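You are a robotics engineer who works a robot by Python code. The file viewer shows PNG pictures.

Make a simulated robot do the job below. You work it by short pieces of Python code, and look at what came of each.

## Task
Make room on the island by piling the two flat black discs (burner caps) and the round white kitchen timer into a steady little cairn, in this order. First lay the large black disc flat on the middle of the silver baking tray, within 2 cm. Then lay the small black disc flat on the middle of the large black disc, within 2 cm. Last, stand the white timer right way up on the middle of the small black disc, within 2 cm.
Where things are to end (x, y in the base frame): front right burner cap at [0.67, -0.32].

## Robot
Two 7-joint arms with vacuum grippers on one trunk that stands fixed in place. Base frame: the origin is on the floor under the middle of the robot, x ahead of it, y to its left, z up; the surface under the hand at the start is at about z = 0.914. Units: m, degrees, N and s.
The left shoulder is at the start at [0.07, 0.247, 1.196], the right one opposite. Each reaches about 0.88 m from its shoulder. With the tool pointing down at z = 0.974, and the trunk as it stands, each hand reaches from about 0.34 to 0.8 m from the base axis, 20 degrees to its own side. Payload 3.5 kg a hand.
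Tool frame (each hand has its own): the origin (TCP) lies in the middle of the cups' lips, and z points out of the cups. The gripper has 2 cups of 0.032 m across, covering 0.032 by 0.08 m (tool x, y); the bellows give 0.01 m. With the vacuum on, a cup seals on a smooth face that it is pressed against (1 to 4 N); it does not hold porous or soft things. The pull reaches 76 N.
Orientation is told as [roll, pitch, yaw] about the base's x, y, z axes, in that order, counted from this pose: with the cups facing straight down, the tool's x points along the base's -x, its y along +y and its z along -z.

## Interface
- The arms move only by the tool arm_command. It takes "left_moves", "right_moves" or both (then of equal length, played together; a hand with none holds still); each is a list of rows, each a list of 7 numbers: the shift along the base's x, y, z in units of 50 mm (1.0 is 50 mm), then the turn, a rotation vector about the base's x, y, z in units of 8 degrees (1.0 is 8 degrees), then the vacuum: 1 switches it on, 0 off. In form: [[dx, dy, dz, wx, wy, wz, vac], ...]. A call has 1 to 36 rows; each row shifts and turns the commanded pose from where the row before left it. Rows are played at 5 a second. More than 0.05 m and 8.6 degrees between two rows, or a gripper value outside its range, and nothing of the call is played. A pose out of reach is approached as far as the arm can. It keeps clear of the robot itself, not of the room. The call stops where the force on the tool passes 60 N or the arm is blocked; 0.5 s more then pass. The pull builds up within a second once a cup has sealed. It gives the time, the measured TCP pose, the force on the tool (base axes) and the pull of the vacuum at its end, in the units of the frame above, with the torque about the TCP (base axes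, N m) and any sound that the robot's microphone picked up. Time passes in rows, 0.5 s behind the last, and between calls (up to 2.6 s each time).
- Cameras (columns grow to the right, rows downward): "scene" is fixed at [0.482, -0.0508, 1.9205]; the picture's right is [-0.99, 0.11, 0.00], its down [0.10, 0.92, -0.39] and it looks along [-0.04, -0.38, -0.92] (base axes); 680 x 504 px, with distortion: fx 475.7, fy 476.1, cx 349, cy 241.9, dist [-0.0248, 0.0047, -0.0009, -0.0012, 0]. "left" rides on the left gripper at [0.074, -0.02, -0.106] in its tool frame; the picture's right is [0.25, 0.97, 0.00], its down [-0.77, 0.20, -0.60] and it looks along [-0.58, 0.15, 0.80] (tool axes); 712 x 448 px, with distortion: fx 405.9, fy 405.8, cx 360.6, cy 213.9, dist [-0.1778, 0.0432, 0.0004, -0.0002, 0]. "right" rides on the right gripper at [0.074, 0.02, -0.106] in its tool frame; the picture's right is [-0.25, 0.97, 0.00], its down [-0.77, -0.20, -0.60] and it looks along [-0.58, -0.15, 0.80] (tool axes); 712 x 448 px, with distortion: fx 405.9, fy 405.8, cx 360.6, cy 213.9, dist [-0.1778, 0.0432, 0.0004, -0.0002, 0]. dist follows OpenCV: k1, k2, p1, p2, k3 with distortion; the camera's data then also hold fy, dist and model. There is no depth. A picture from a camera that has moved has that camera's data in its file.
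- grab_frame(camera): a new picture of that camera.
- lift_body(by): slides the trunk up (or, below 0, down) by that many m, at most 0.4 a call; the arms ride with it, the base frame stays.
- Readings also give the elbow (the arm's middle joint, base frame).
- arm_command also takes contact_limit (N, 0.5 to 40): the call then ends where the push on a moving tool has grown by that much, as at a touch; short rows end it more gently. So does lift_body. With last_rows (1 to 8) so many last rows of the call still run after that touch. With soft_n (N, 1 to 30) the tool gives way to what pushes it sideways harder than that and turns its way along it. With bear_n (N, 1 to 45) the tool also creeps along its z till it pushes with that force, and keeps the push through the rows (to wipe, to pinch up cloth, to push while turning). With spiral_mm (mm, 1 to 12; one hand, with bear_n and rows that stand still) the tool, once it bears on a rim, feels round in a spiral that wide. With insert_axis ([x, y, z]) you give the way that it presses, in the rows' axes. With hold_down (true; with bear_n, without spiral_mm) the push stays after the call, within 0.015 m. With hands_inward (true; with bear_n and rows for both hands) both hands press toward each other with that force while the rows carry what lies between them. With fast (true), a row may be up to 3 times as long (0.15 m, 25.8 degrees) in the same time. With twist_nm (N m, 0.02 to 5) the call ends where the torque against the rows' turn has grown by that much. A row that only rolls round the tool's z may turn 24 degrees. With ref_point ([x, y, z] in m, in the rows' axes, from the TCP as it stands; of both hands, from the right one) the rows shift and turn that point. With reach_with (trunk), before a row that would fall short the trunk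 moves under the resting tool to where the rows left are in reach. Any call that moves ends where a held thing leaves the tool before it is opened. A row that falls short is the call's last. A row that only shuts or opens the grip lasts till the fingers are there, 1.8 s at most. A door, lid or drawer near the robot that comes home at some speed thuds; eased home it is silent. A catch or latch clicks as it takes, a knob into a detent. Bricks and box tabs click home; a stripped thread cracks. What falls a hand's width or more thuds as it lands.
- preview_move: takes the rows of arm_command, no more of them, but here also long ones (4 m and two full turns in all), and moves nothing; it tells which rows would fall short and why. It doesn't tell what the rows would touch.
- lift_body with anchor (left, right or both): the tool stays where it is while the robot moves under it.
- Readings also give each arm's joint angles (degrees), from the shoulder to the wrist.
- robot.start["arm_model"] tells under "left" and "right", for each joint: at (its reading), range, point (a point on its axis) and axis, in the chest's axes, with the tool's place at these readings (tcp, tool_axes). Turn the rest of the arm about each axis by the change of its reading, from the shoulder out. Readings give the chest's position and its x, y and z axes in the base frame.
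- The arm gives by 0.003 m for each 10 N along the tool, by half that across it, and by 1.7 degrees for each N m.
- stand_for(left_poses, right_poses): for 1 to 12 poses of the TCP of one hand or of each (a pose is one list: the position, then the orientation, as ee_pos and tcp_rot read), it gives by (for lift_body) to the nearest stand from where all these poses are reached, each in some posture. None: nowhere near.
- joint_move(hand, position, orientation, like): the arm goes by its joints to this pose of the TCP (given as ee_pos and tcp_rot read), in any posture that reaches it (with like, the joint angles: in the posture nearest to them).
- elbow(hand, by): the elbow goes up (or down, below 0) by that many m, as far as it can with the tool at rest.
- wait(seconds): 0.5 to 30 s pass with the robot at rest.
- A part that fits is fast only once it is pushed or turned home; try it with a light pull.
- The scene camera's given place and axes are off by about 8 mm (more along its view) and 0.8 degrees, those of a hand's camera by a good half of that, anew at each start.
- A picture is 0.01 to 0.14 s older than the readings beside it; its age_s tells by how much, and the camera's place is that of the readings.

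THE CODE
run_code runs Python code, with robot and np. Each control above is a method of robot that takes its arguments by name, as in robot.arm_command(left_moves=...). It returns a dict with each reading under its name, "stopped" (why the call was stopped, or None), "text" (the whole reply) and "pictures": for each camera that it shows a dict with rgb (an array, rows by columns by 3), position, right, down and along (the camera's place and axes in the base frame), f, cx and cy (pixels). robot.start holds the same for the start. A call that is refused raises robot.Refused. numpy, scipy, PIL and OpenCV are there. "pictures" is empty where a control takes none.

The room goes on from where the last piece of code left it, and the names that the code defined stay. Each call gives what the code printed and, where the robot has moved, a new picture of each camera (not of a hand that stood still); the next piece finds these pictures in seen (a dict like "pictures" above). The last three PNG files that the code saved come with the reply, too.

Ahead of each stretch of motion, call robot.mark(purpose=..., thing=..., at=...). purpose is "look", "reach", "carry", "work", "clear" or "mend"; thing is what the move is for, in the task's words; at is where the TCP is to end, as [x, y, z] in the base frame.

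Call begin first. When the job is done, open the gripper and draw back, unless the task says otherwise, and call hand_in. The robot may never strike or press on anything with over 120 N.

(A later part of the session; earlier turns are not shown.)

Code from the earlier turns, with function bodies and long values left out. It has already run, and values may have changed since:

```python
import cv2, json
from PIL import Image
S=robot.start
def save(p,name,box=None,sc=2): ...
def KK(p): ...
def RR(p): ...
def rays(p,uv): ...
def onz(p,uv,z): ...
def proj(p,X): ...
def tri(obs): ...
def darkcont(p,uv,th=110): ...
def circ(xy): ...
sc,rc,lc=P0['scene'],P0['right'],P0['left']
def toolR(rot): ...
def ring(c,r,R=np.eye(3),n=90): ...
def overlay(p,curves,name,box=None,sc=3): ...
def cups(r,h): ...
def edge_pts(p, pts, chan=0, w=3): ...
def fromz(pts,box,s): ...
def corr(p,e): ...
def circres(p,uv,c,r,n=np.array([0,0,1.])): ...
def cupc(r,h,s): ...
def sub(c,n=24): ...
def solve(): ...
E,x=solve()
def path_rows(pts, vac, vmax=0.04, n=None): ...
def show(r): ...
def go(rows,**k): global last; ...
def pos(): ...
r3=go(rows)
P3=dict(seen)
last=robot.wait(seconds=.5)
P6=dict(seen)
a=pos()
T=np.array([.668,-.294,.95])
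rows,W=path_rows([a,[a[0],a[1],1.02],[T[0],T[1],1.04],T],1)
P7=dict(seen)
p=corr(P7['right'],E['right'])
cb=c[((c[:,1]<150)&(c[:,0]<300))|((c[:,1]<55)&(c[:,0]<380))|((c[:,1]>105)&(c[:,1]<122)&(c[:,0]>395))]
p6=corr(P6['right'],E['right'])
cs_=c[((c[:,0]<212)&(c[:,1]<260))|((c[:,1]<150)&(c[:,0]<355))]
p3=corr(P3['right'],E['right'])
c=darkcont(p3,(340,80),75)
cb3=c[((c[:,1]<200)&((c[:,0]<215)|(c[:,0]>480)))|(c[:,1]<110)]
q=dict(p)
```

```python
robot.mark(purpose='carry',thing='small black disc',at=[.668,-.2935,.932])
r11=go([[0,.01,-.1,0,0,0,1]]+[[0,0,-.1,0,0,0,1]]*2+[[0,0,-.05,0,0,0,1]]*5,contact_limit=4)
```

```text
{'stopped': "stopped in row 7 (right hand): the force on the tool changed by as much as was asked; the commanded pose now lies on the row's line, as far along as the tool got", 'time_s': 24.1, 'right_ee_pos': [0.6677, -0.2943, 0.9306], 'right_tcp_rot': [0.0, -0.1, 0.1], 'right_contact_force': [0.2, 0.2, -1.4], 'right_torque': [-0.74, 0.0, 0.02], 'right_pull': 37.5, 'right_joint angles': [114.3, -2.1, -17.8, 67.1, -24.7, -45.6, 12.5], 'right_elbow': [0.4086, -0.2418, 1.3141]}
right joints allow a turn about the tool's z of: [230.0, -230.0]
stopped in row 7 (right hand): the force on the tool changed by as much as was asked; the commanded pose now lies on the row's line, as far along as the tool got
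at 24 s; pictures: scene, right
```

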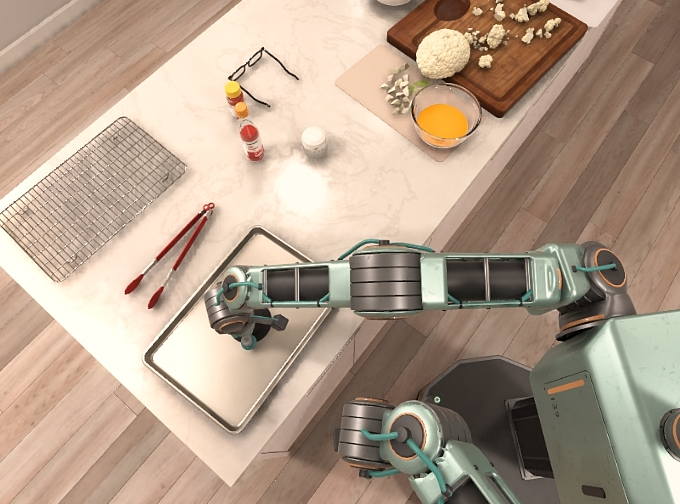

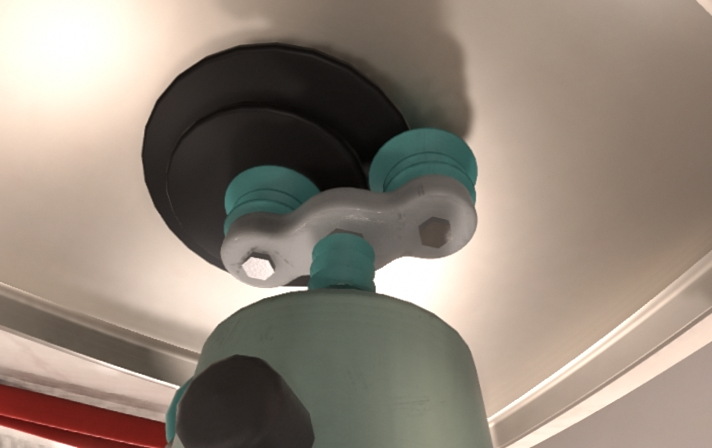

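```python
P8=dict(seen)
a=pos()
robot.mark(purpose='clear',thing='small black disc',at=[float(v) for v in a])
r12=go([[0,0,0,0,0,0,0]]*2)
if r12['right_pull']<1:
    a=np.array([.668,-.2938,.9306]); T=np.array([.4865,-.7454+.024,.997])
    rows,W=path_rows([a,[a[0],a[1],1.05],[T[0]+.02,T[1]+.06,1.06],[T[0],T[1],1.06],T],0,vmax=.045)
    print(W.round(3)); print(robot.preview_move(right_moves=rows)['text'])
    robot.mark(purpose='reach',thing='white timer',at=[T[0],T[1],.973])
    r13=go(rows)
```

```text
{'stopped': None, 'time_s': 25.1, 'right_ee_pos': [0.6679, -0.2943, 0.9305], 'right_tcp_rot': [-0.1, -0.1, 0.1], 'right_contact_force': [0.3, -0.5, 0.3], 'right_torque': [0.0, 0.02, -0.01], 'right_pull': 0.0, 'right_joint angles': [114.3, -2.1, -17.8, 67.1, -24.7, -45.6, 12.5], 'right_elbow': [0.4086, -0.2418, 1.3141]}
right joints allow a turn about the tool's z of: [230.0, -230.0]
[[ 0.668 -0.294  0.931]
 [ 0.668 -0.294  0.935]
 [ 0.667 -0.297  0.948]
 [ 0.662 -0.307  0.966]
 [ 0.654 -0.327  0.984]
 [ 0.642 -0.354  0.999]
 [ 0.628 -0.386  1.012]
 [ 0.612 -0.422  1.023]
 [ 0.596 -0.46   1.032]
 [ 0.578 -0.5    1.039]
 [ 0.561 -0.54   1.043]
 [ 0.545 -0.58   1.046]
 [ 0.529 -0.617  1.047]
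 [ 0.514 -0.652  1.045]
 [ 0.502 -0.682  1.04 ]
 [ 0.492 -0.706  1.031]
 [ 0.487 -0.719  1.015]
 [ 0.487 -0.721  1.002]
 [ 0.486 -0.721  0.997]]
every row is in reach
{'stopped': None, 'time_s': 29.0, 'right_ee_pos': [0.4865, -0.7232, 0.9978], 'right_tcp_rot': [0.0, -0.1, 0.1], 'right_contact_force': [0.1, -0.1, -0.2], 'right_torque': [-0.01, 0.03, -0.01], 'right_pull': 0.0, 'right_joint angles': [122.8, 39.1, -42.3, 54.5, -34.8, -56.8, -22.7], 'right_elbow': [0.3043, -0.4865, 1.3182]}
right joints allow a turn about the tool's z of: [290.0, -190.0]
at 29 s; pictures: scene, right
```

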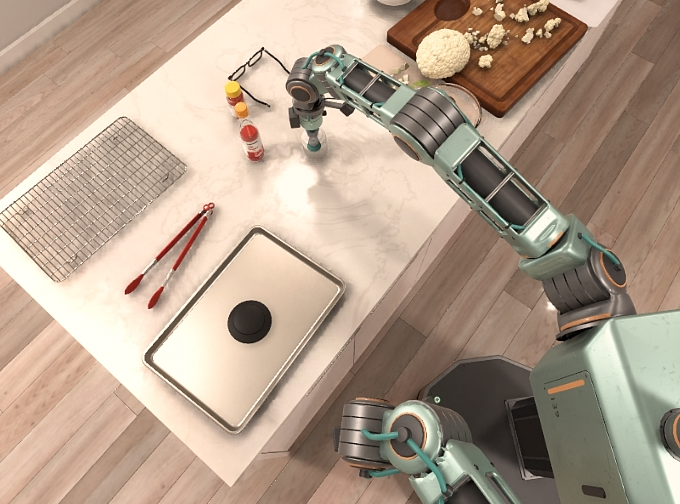

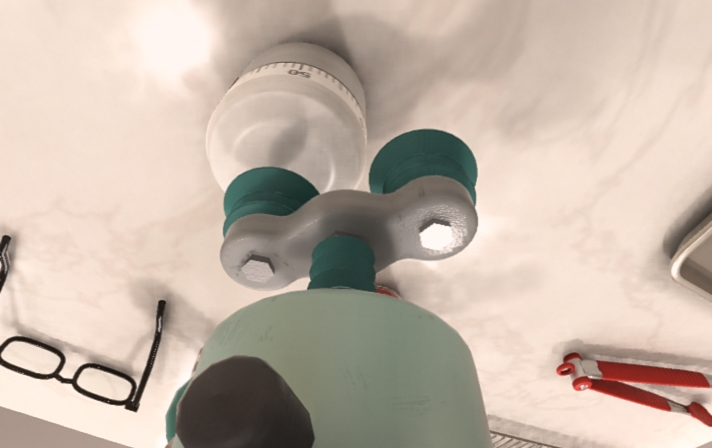

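```python
P9=dict(seen);p=corr(P9['right'],E['right'])
off0=np.array(S['right_ee_pos'])-rc['position']
print('tcp from camera',P9['right']['position']+off0)
cx,cy=.486,-.7454
overlay(p,[ring([cx,cy,.914],.03),ring([cx,cy,.946],.03),ring([cx,cy,.9693],.0265),ring([cx,cy,.973],.018)],'a.png',(180,20,400,230),6)
q=dict(p);q['rgb']=np.clip((p['rgb'].astype(float)-130)*2,0,255).astype(np.uint8)
save(q,'b.png',(180,20,400,230),6)
save(P9['scene'],'c.png',(215,290,285,355),12)
```

```text
tcp from camera [ 0.4882 -0.7221  0.9962]
at 29 s; pictures: a.png, b.png, c.png
```

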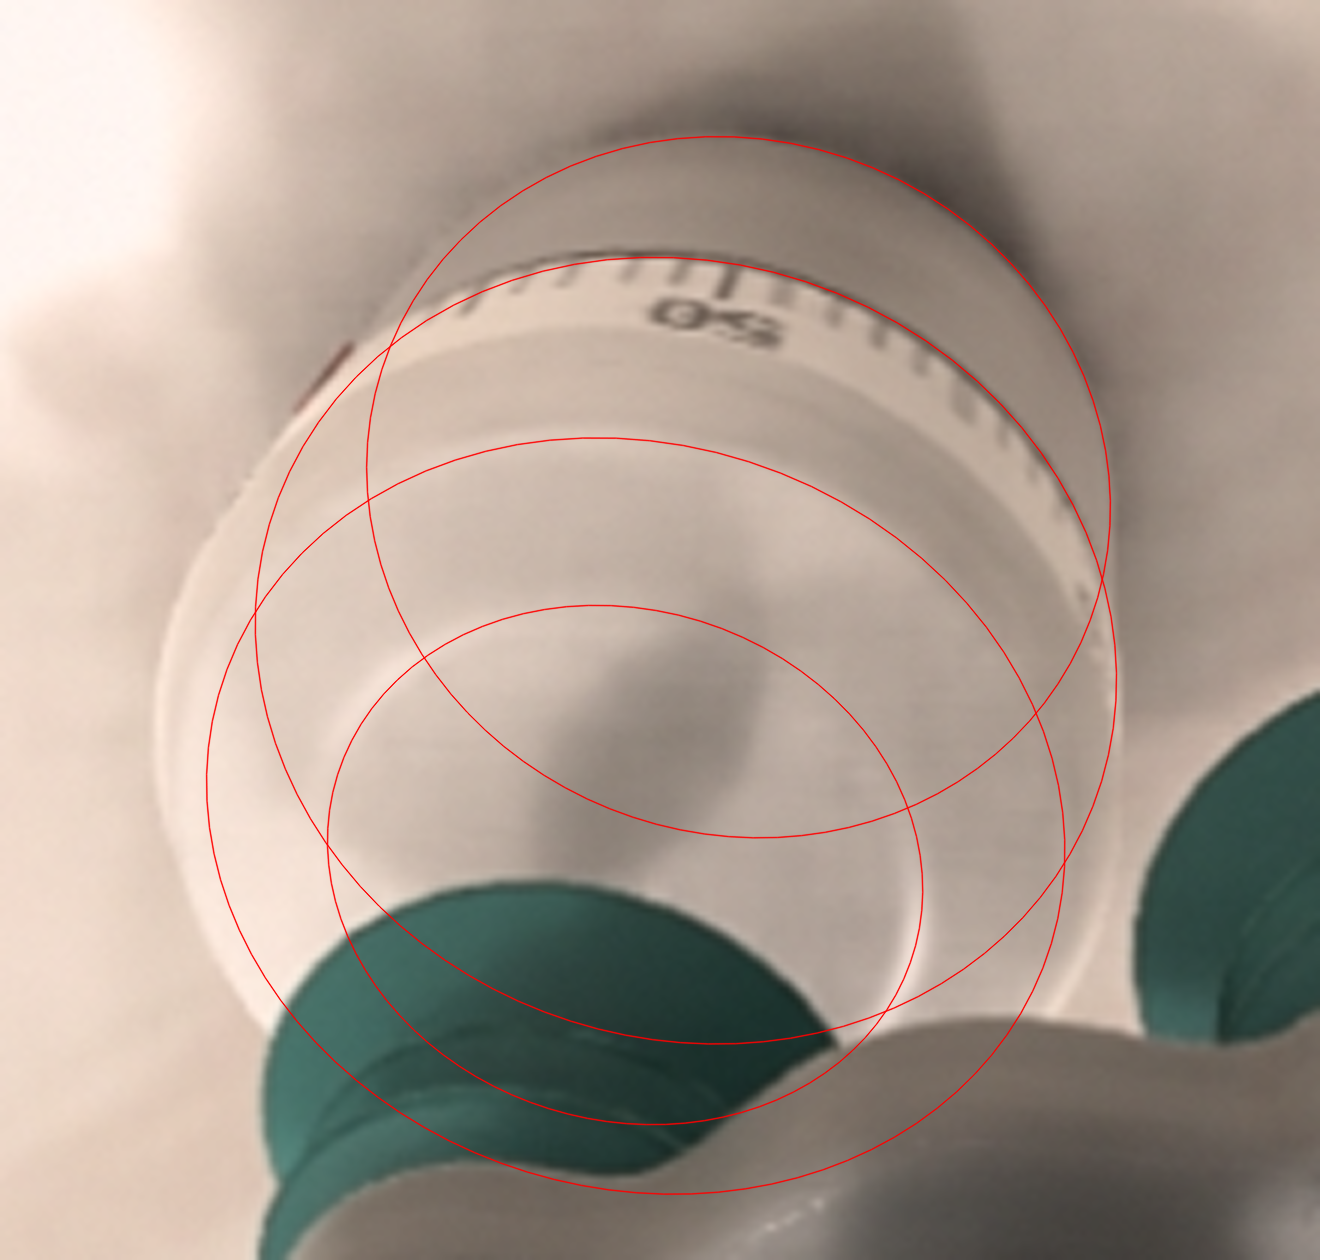

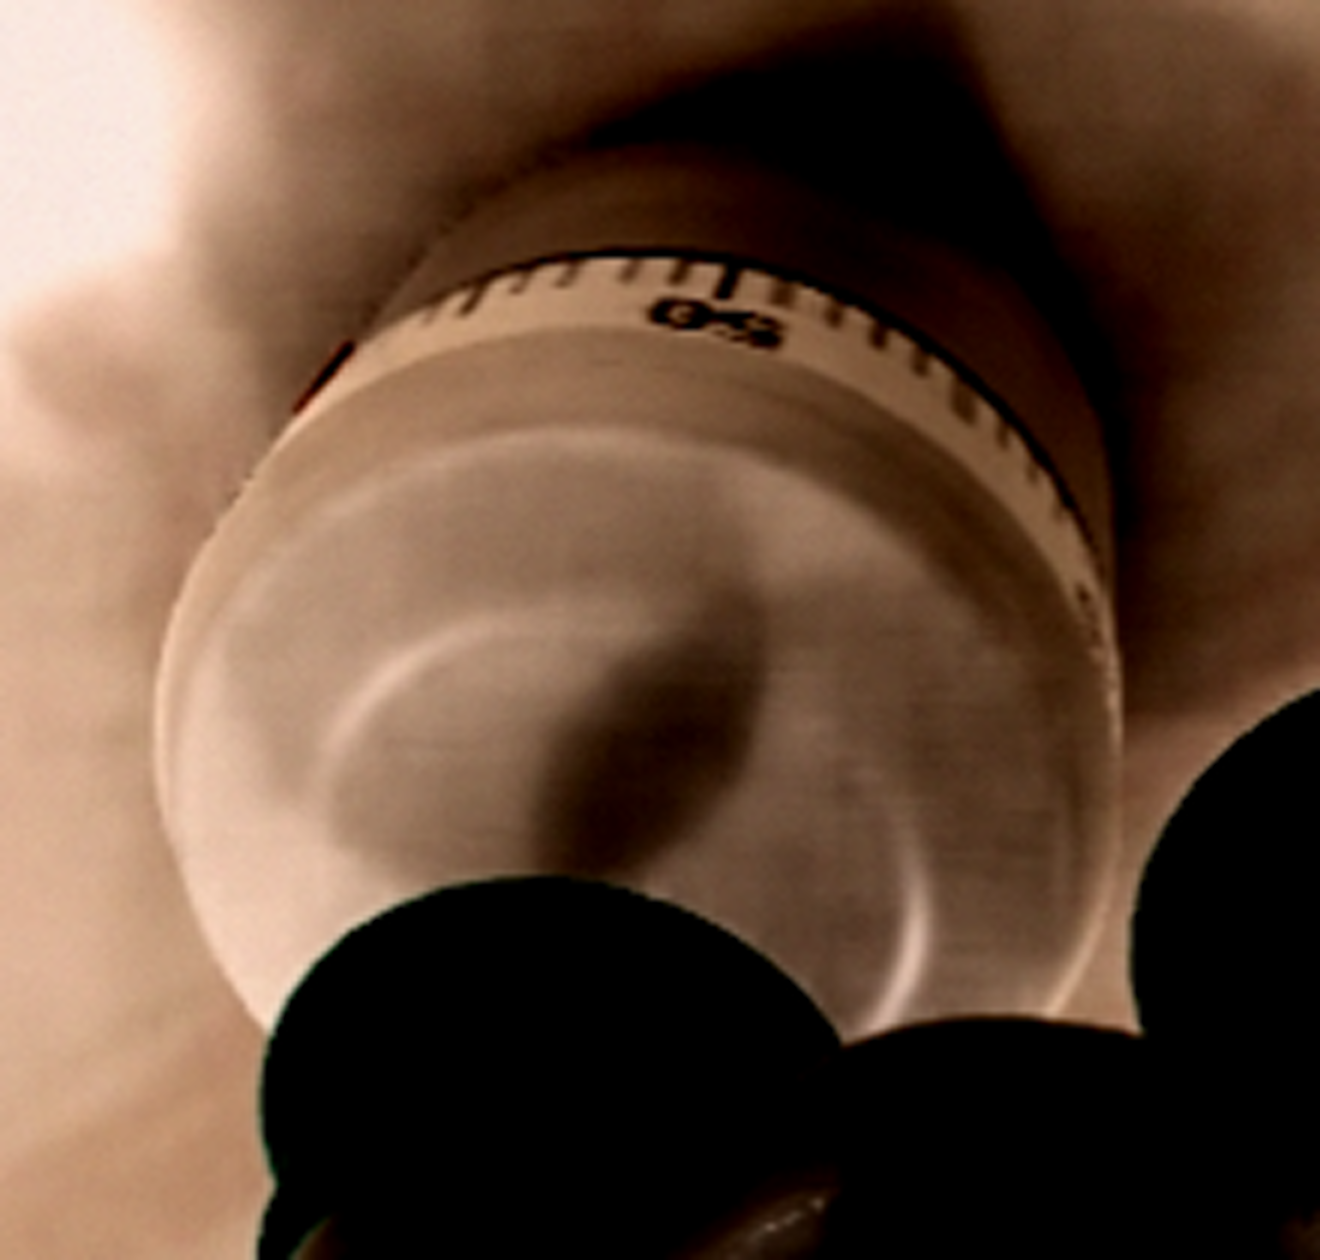

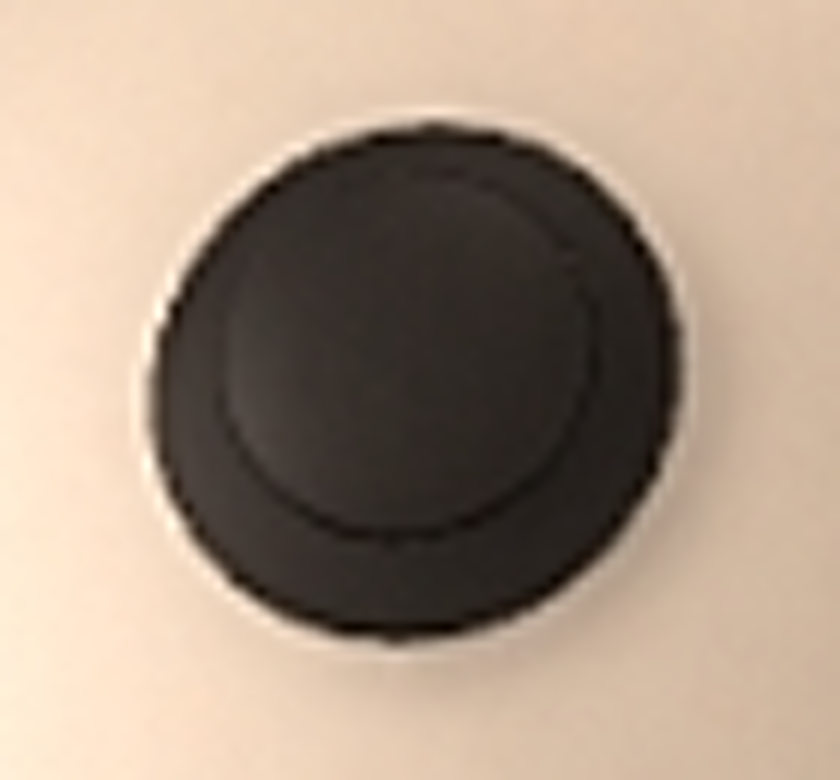

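```python
robot.mark(purpose='reach',thing='white timer',at=[.486,-.7217,.973])
r14=go([[-.02,.005,-.1,0,0,0,0],[0,0,-.1,0,0,0,1]]+[[0,0,-.07,0,0,0,1]]*7,contact_limit=5)
```

```text
{'stopped': "stopped in row 6 (right hand): the force on the tool changed by as much as was asked; the commanded pose now lies on the row's line, as far along as the tool got", 'time_s': 30.7, 'right_ee_pos': [0.4865, -0.7239, 0.9794], 'right_tcp_rot': [-1.5, -0.1, 0.1], 'right_contact_force': [1.2, -1.0, 0.3], 'right_torque': [-0.89, 0.0, 0.04], 'right_pull': 37.8, 'right_joint angles': [120.5, 38.3, -42.6, 55.6, -34.1, -53.2, -23.1], 'right_elbow': [0.3127, -0.4852, 1.3127]}
right joints allow a turn about the tool's z of: [290.0, -190.0]
stopped in row 6 (right hand): the force on the tool changed by as much as was asked; the commanded pose now lies on the row's line, as far along as the tool got
at 31 s; pictures: scene, right
```

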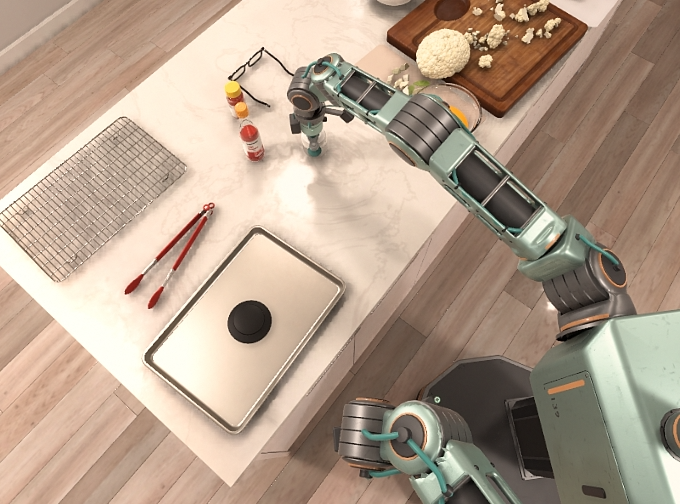

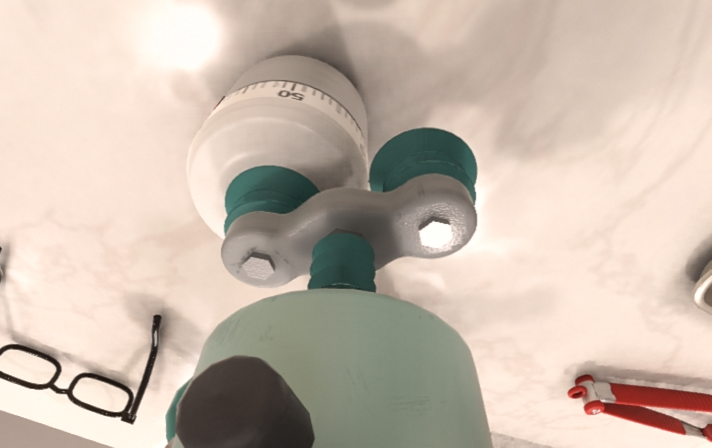

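```python
P10=dict(seen)
a=np.array([.4865,-.722,.9794]);T=np.array([.6685,-.2952,1.014])
rows,W=path_rows([a,[a[0],a[1],1.05],[a[0],a[1]+.05,1.09],[T[0],T[1],1.09],T],1,vmax=.036)
print(W.round(3)); print(robot.preview_move(right_moves=rows)['text'])
robot.mark(purpose='carry',thing='white timer',at=[T[0],T[1],.995])
r15=go(rows)
```

```text
[[ 0.486 -0.722  0.979]
 [ 0.487 -0.722  0.983]
 [ 0.487 -0.721  0.992]
 [ 0.487 -0.718  1.006]
 [ 0.49  -0.709  1.022]
 [ 0.495 -0.692  1.037]
 [ 0.503 -0.669  1.048]
 [ 0.513 -0.642  1.057]
 [ 0.525 -0.613  1.063]
 [ 0.538 -0.582  1.067]
 [ 0.552 -0.55   1.07 ]
 [ 0.566 -0.517  1.071]
 [ 0.581 -0.485  1.071]
 [ 0.595 -0.453  1.07 ]
 [ 0.609 -0.422  1.067]
 [ 0.622 -0.393  1.063]
 [ 0.635 -0.367  1.058]
 [ 0.646 -0.343  1.052]
 [ 0.655 -0.323  1.044]
 [ 0.662 -0.308  1.035]
 [ 0.667 -0.299  1.025]
 [ 0.668 -0.295  1.017]
 [ 0.668 -0.295  1.014]]
every row is in reach
{'stopped': None, 'time_s': 35.4, 'right_ee_pos': [0.6685, -0.2962, 1.0132], 'right_tcp_rot': [-0.1, -0.1, 0.1], 'right_contact_force': [-0.6, -1.2, -1.9], 'right_torque': [-0.84, -0.02, 0.02], 'right_pull': 37.8, 'right_joint angles': [123.5, -1.1, -15.7, 69.4, -22.7, -52.8, 10.5], 'right_elbow': [0.3834, -0.2496, 1.3676]}
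right joints allow a turn about the tool's z of: [230.0, -220.0]
at 35 s; pictures: scene, right
```

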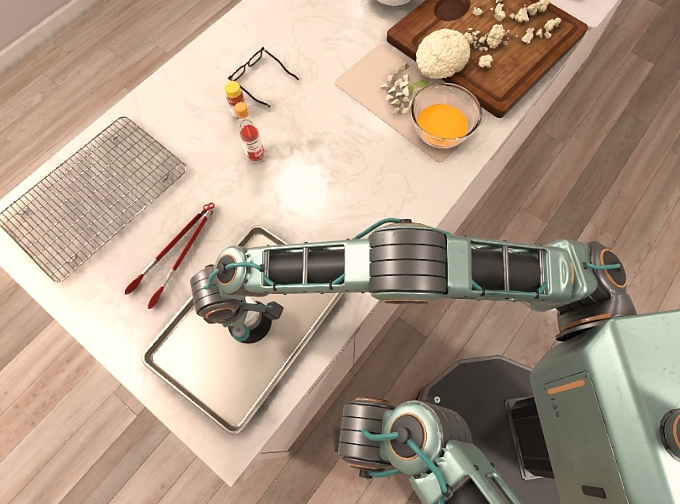

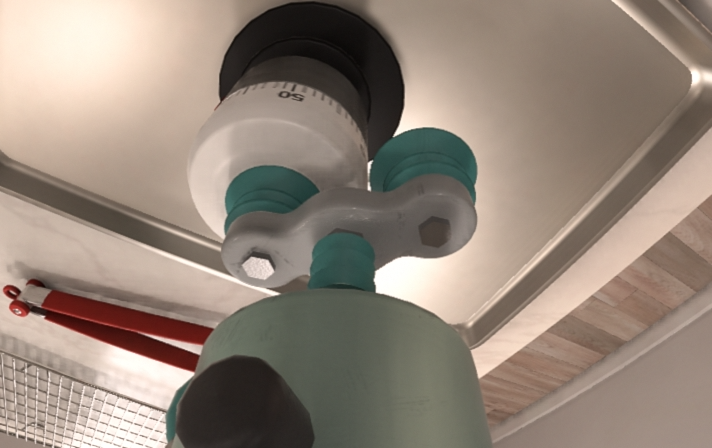

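```python
P11=dict(seen);p=corr(P11['right'],E['right'])
t=P11['right']['position']+off0;print(t)
q=dict(p);q['rgb']=(255*(p['rgb']/255.)**.55).astype(np.uint8)
overlay(q,[ring([.668,-.316,.92],.047),ring([.668,-.319,.9285],.0325),ring([t[0],t[1]-.024,t[2]-.0645],.03),ring([t[0],t[1]-.024,t[2]-.033],.03)],'a.png',(180,0,420,220),6)
save(q,'b.png',(180,0,420,220),6)
```

```text
[ 0.6687 -0.2961  1.0131]
at 35 s; pictures: a.png, b.png
```

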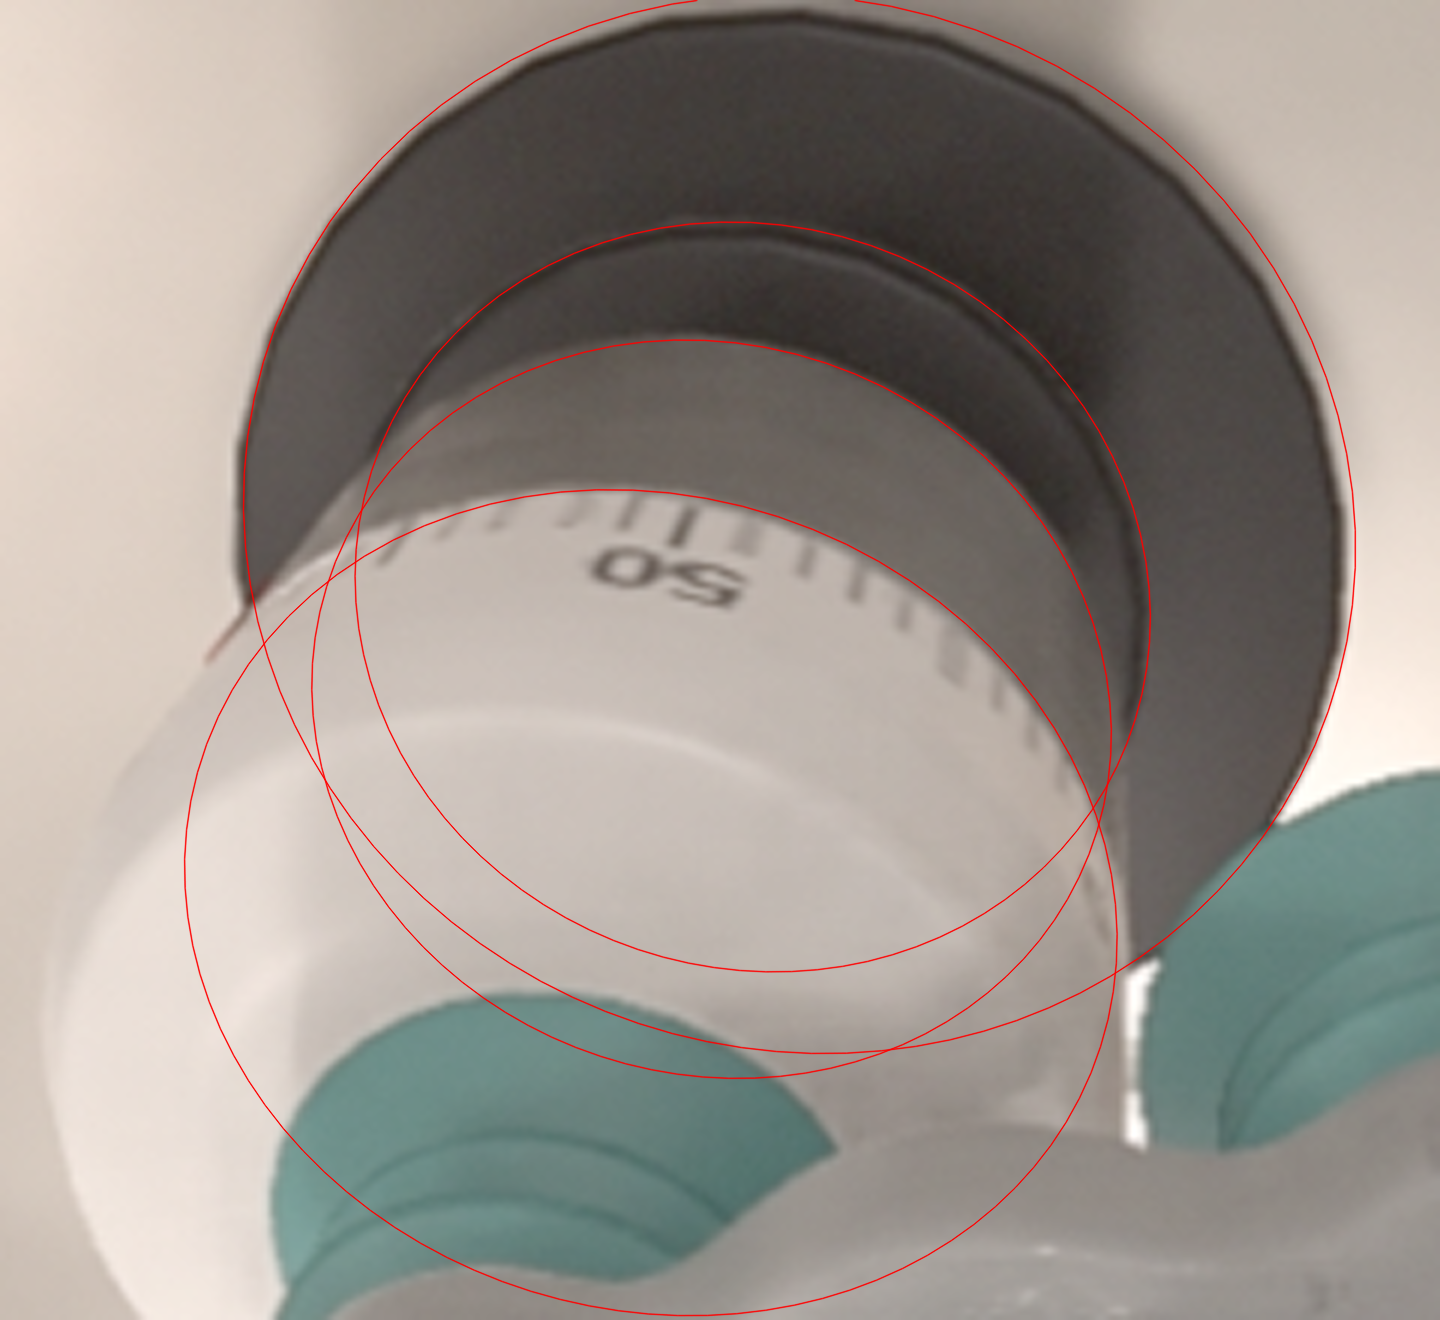

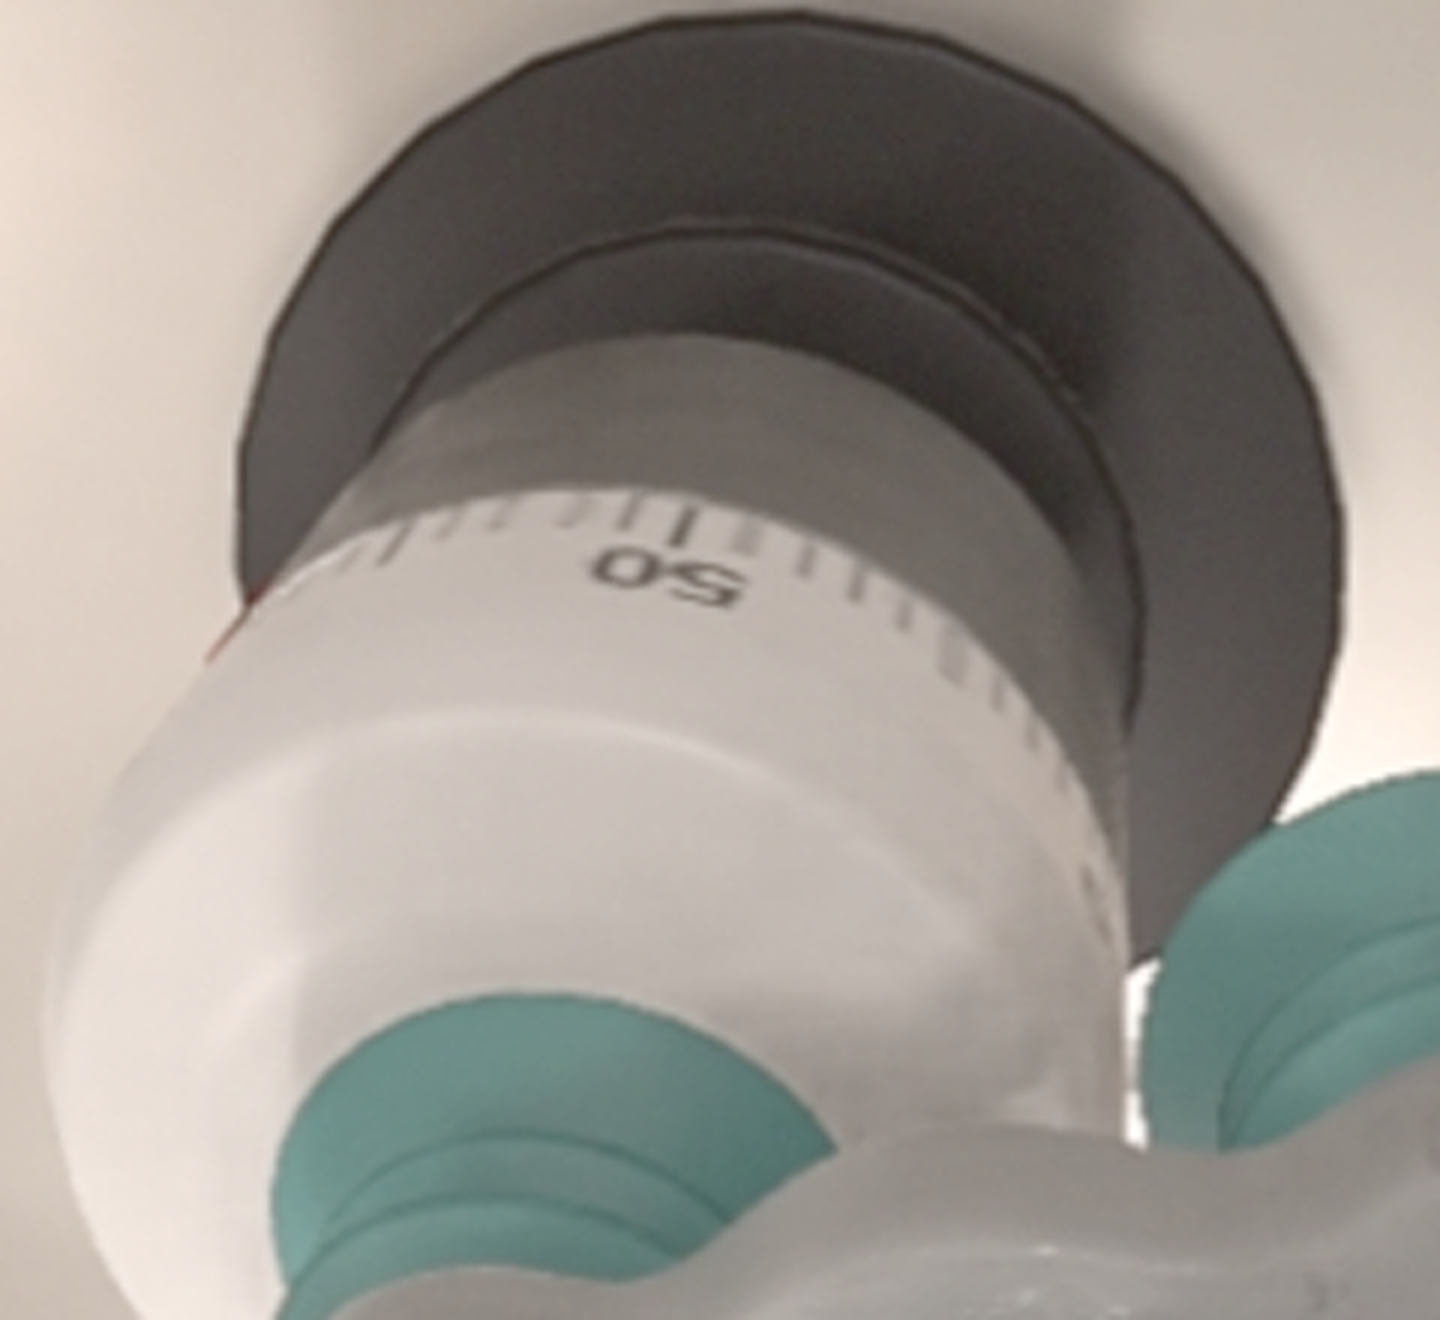

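```python
robot.mark(purpose='carry',thing='white timer',at=[.6685,-.2948,.995])
r16=go([[0,.02,-.1,0,0,0,1]]+[[0,0,-.1,0,0,0,1]]*2+[[0,0,-.05,0,0,0,1]]*5,contact_limit=4)
```

```text
{'stopped': "stopped in row 8 (right hand): the force on the tool changed by as much as was asked; the commanded pose now lies on the row's line, as far along as the tool got", 'time_s': 37.5, 'right_ee_pos': [0.6693, -0.2945, 0.9927], 'right_tcp_rot': [-0.1, -0.2, 0.1], 'right_contact_force': [-1.3, -0.8, -1.4], 'right_torque': [-0.83, 0.0, 0.0], 'right_pull': 37.9, 'right_joint angles': [121.4, -1.3, -15.5, 69.3, -22.1, -50.9, 10.3], 'right_elbow': [0.3912, -0.2468, 1.3563]}
right joints allow a turn about the tool's z of: [230.0, -220.0]
stopped in row 8 (right hand): the force on the tool changed by as much as was asked; the commanded pose now lies on the row's line, as far along as the tool got
at 38 s; pictures: scene, right
```

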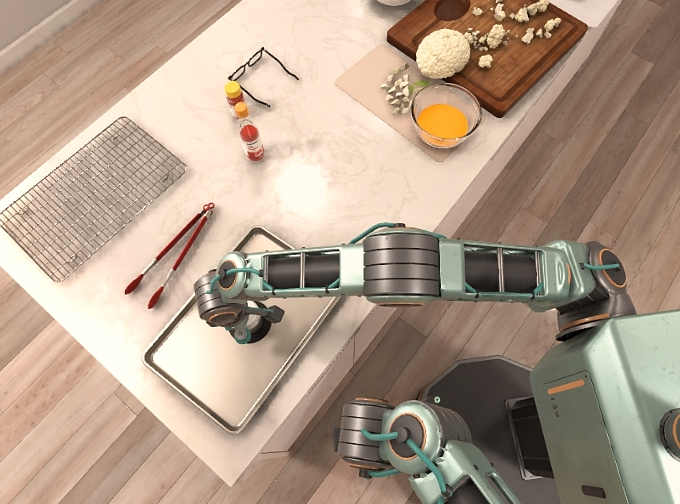

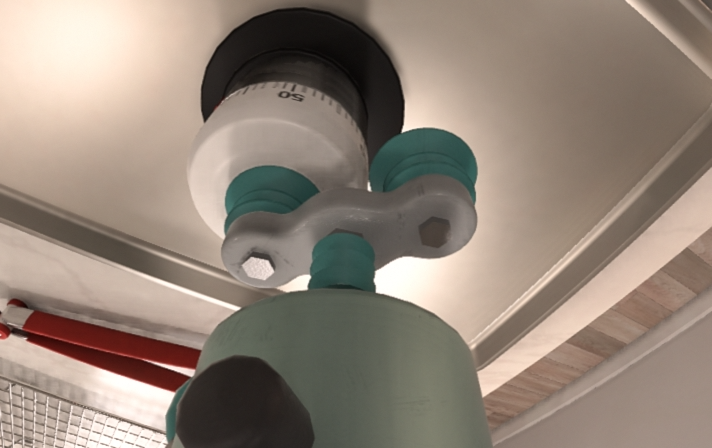

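```python
a=pos();T=np.array([.56,-.38,1.14])
robot.mark(purpose='clear',thing='white timer',at=[float(v) for v in T])
r17=go([[0,0,0,0,0,0,0]]*2)
if r17['right_pull']<1:
    rows,W=path_rows([a,[a[0],a[1],1.06],[a[0],a[1],1.12],T],0)
    r18=go(rows)
```

```text
{'stopped': None, 'time_s': 38.6, 'right_ee_pos': [0.6694, -0.2943, 0.9926], 'right_tcp_rot': [-0.2, -0.2, 0.1], 'right_contact_force': [0.0, 0.4, 0.4], 'right_torque': [-0.01, 0.01, -0.04], 'right_pull': 0.1, 'right_joint angles': [121.4, -1.3, -15.5, 69.3, -22.1, -50.9, 10.3], 'right_elbow': [0.3907, -0.246, 1.3568]}
right joints allow a turn about the tool's z of: [230.0, -220.0]
{'stopped': None, 'time_s': 40.8, 'right_ee_pos': [0.5583, -0.3788, 1.1396], 'right_tcp_rot': [-0.1, -0.2, 0.2], 'right_contact_force': [0.2, 0.7, 0.8], 'right_torque': [-0.03, 0.0, -0.04], 'right_pull': 0.1, 'right_joint angles': [146.4, -0.2, -27.6, 91.2, -27.0, -55.0, -0.9], 'right_elbow': [0.2899, -0.2583, 1.4769]}
right joints allow a turn about the tool's z of: [230.0, -200.0]
at 41 s; pictures: scene, right
```

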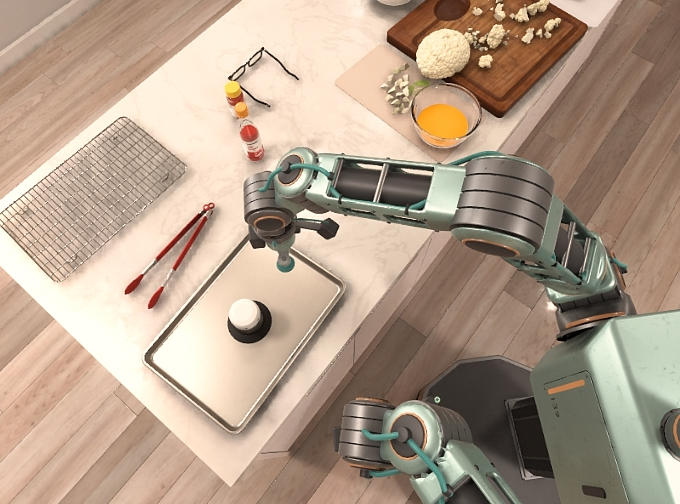

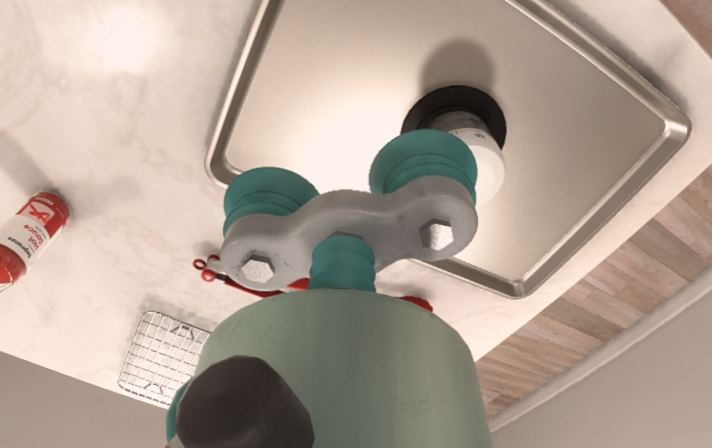

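```python
s=corr(robot.grab_frame(camera='scene')['pictures']['scene'],E['scene']);p=corr(robot.grab_frame(camera='right')['pictures']['right'],E['right'])
model=[ring([.668,-.3165,.92],.047),ring([.6685,-.319,.928],.0325),ring([.669,-.319,.9835],.0265)]
overlay(s,model,'a.png',(210,280,290,360),12)
q=dict(p);q['rgb']=(255*(p['rgb']/255.)**.6).astype(np.uint8)
overlay(q,model,'b.png',(380,70,530,220),7)
Image.fromarray(cv2.resize(cv2.absdiff(s['rgb'],sc['rgb']),None,fx=2,fy=2)).save('c.png')
```

```text
at 41 s; pictures: a.png, b.png, c.png
```

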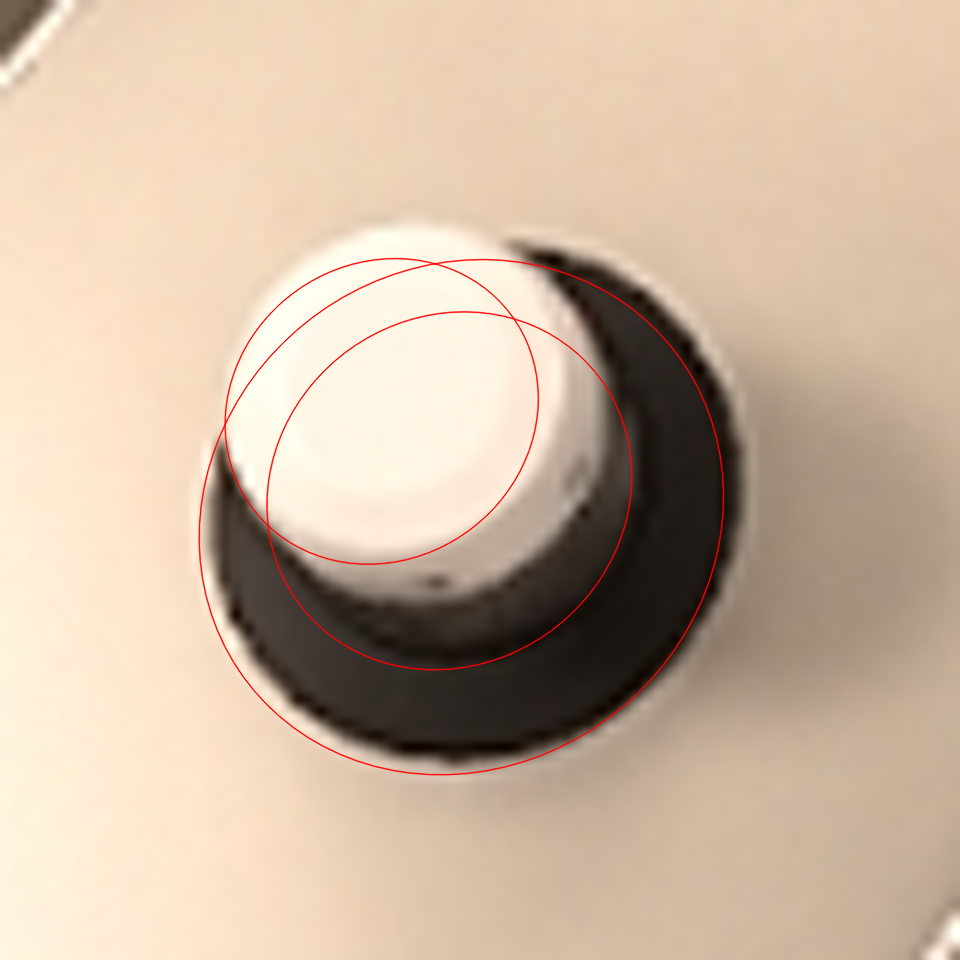

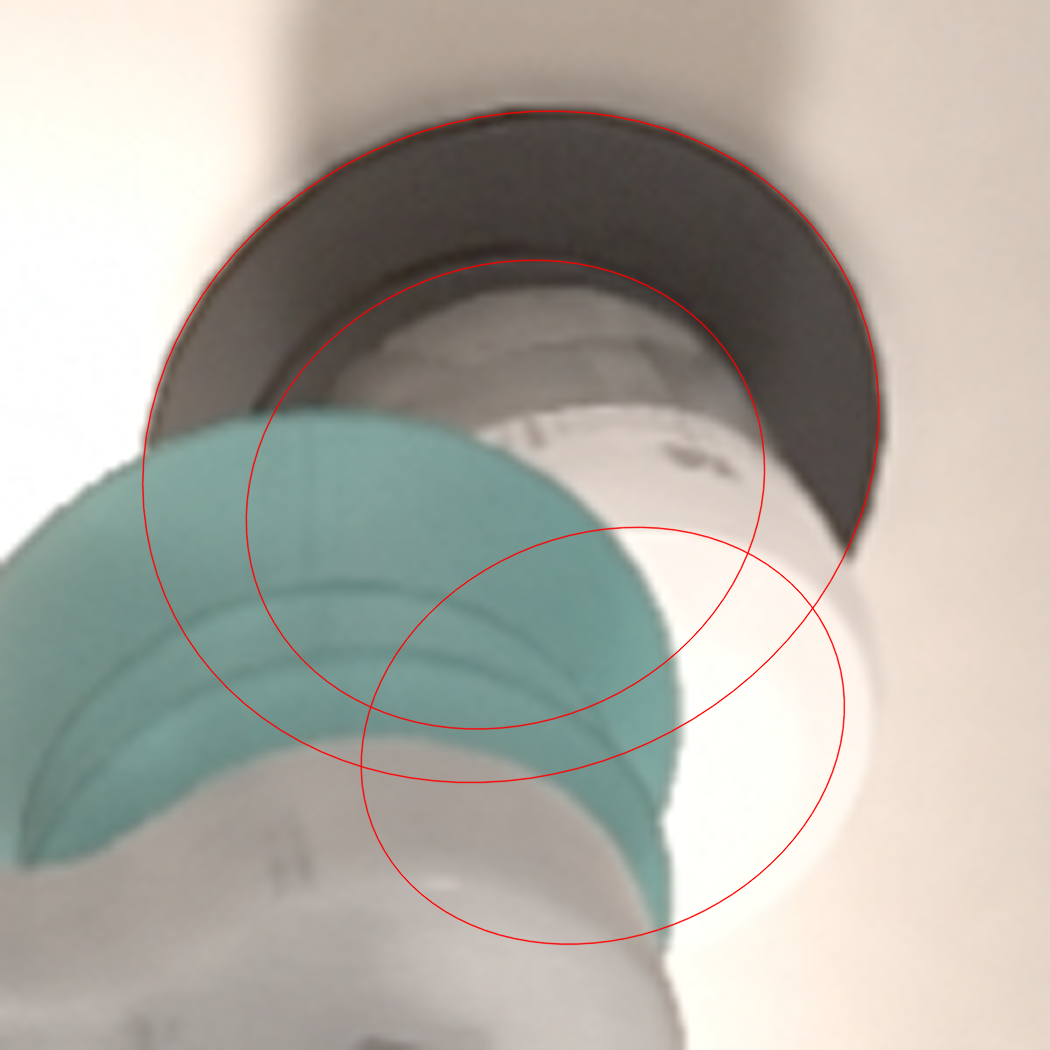

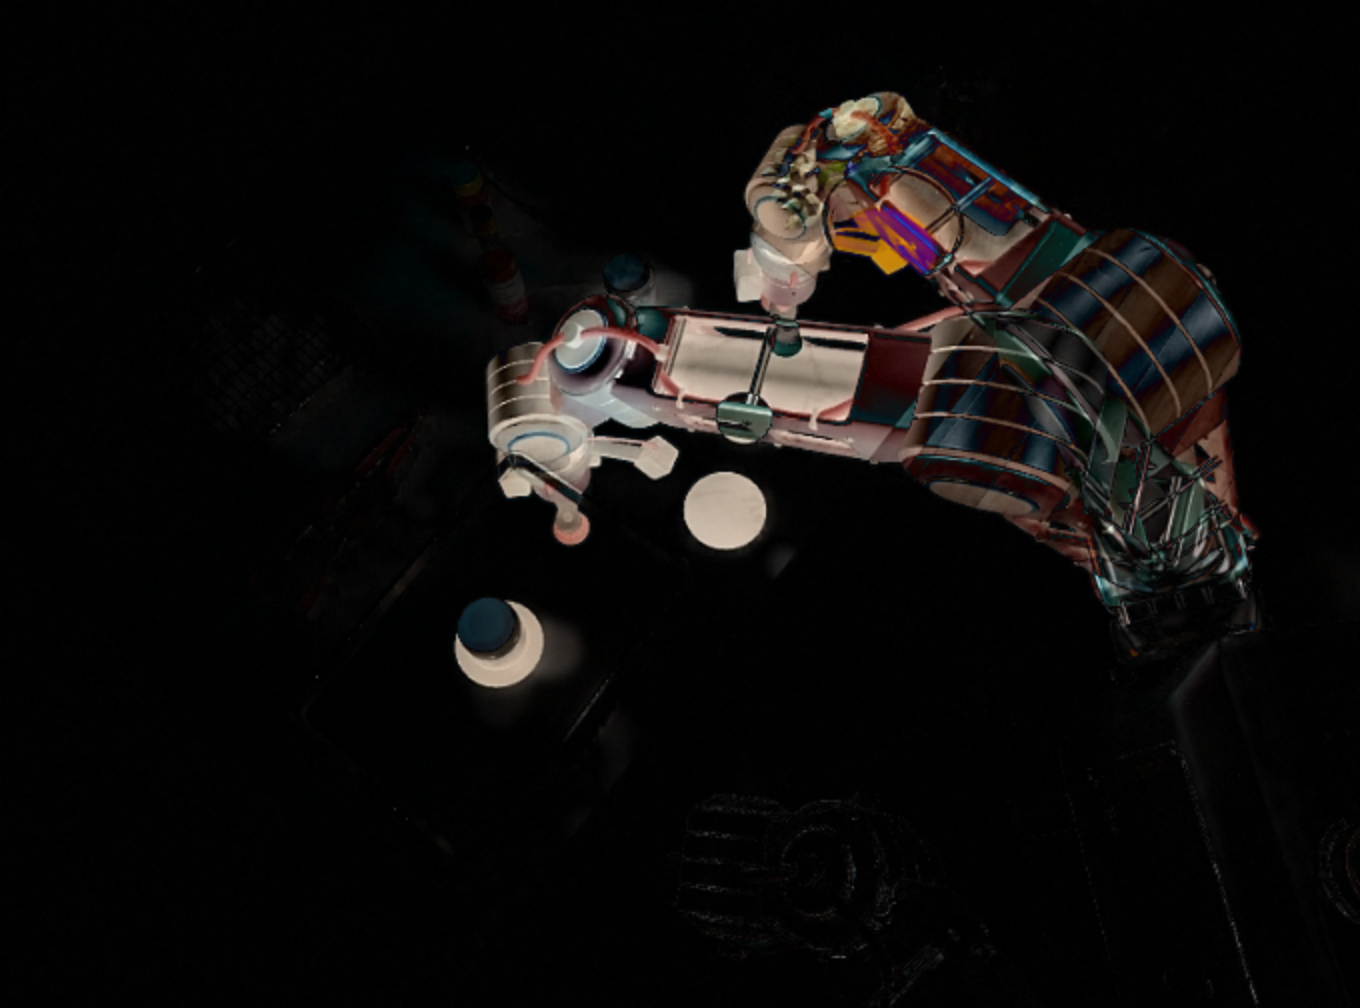

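Request:
hand_in()

```text
Handed in.
```

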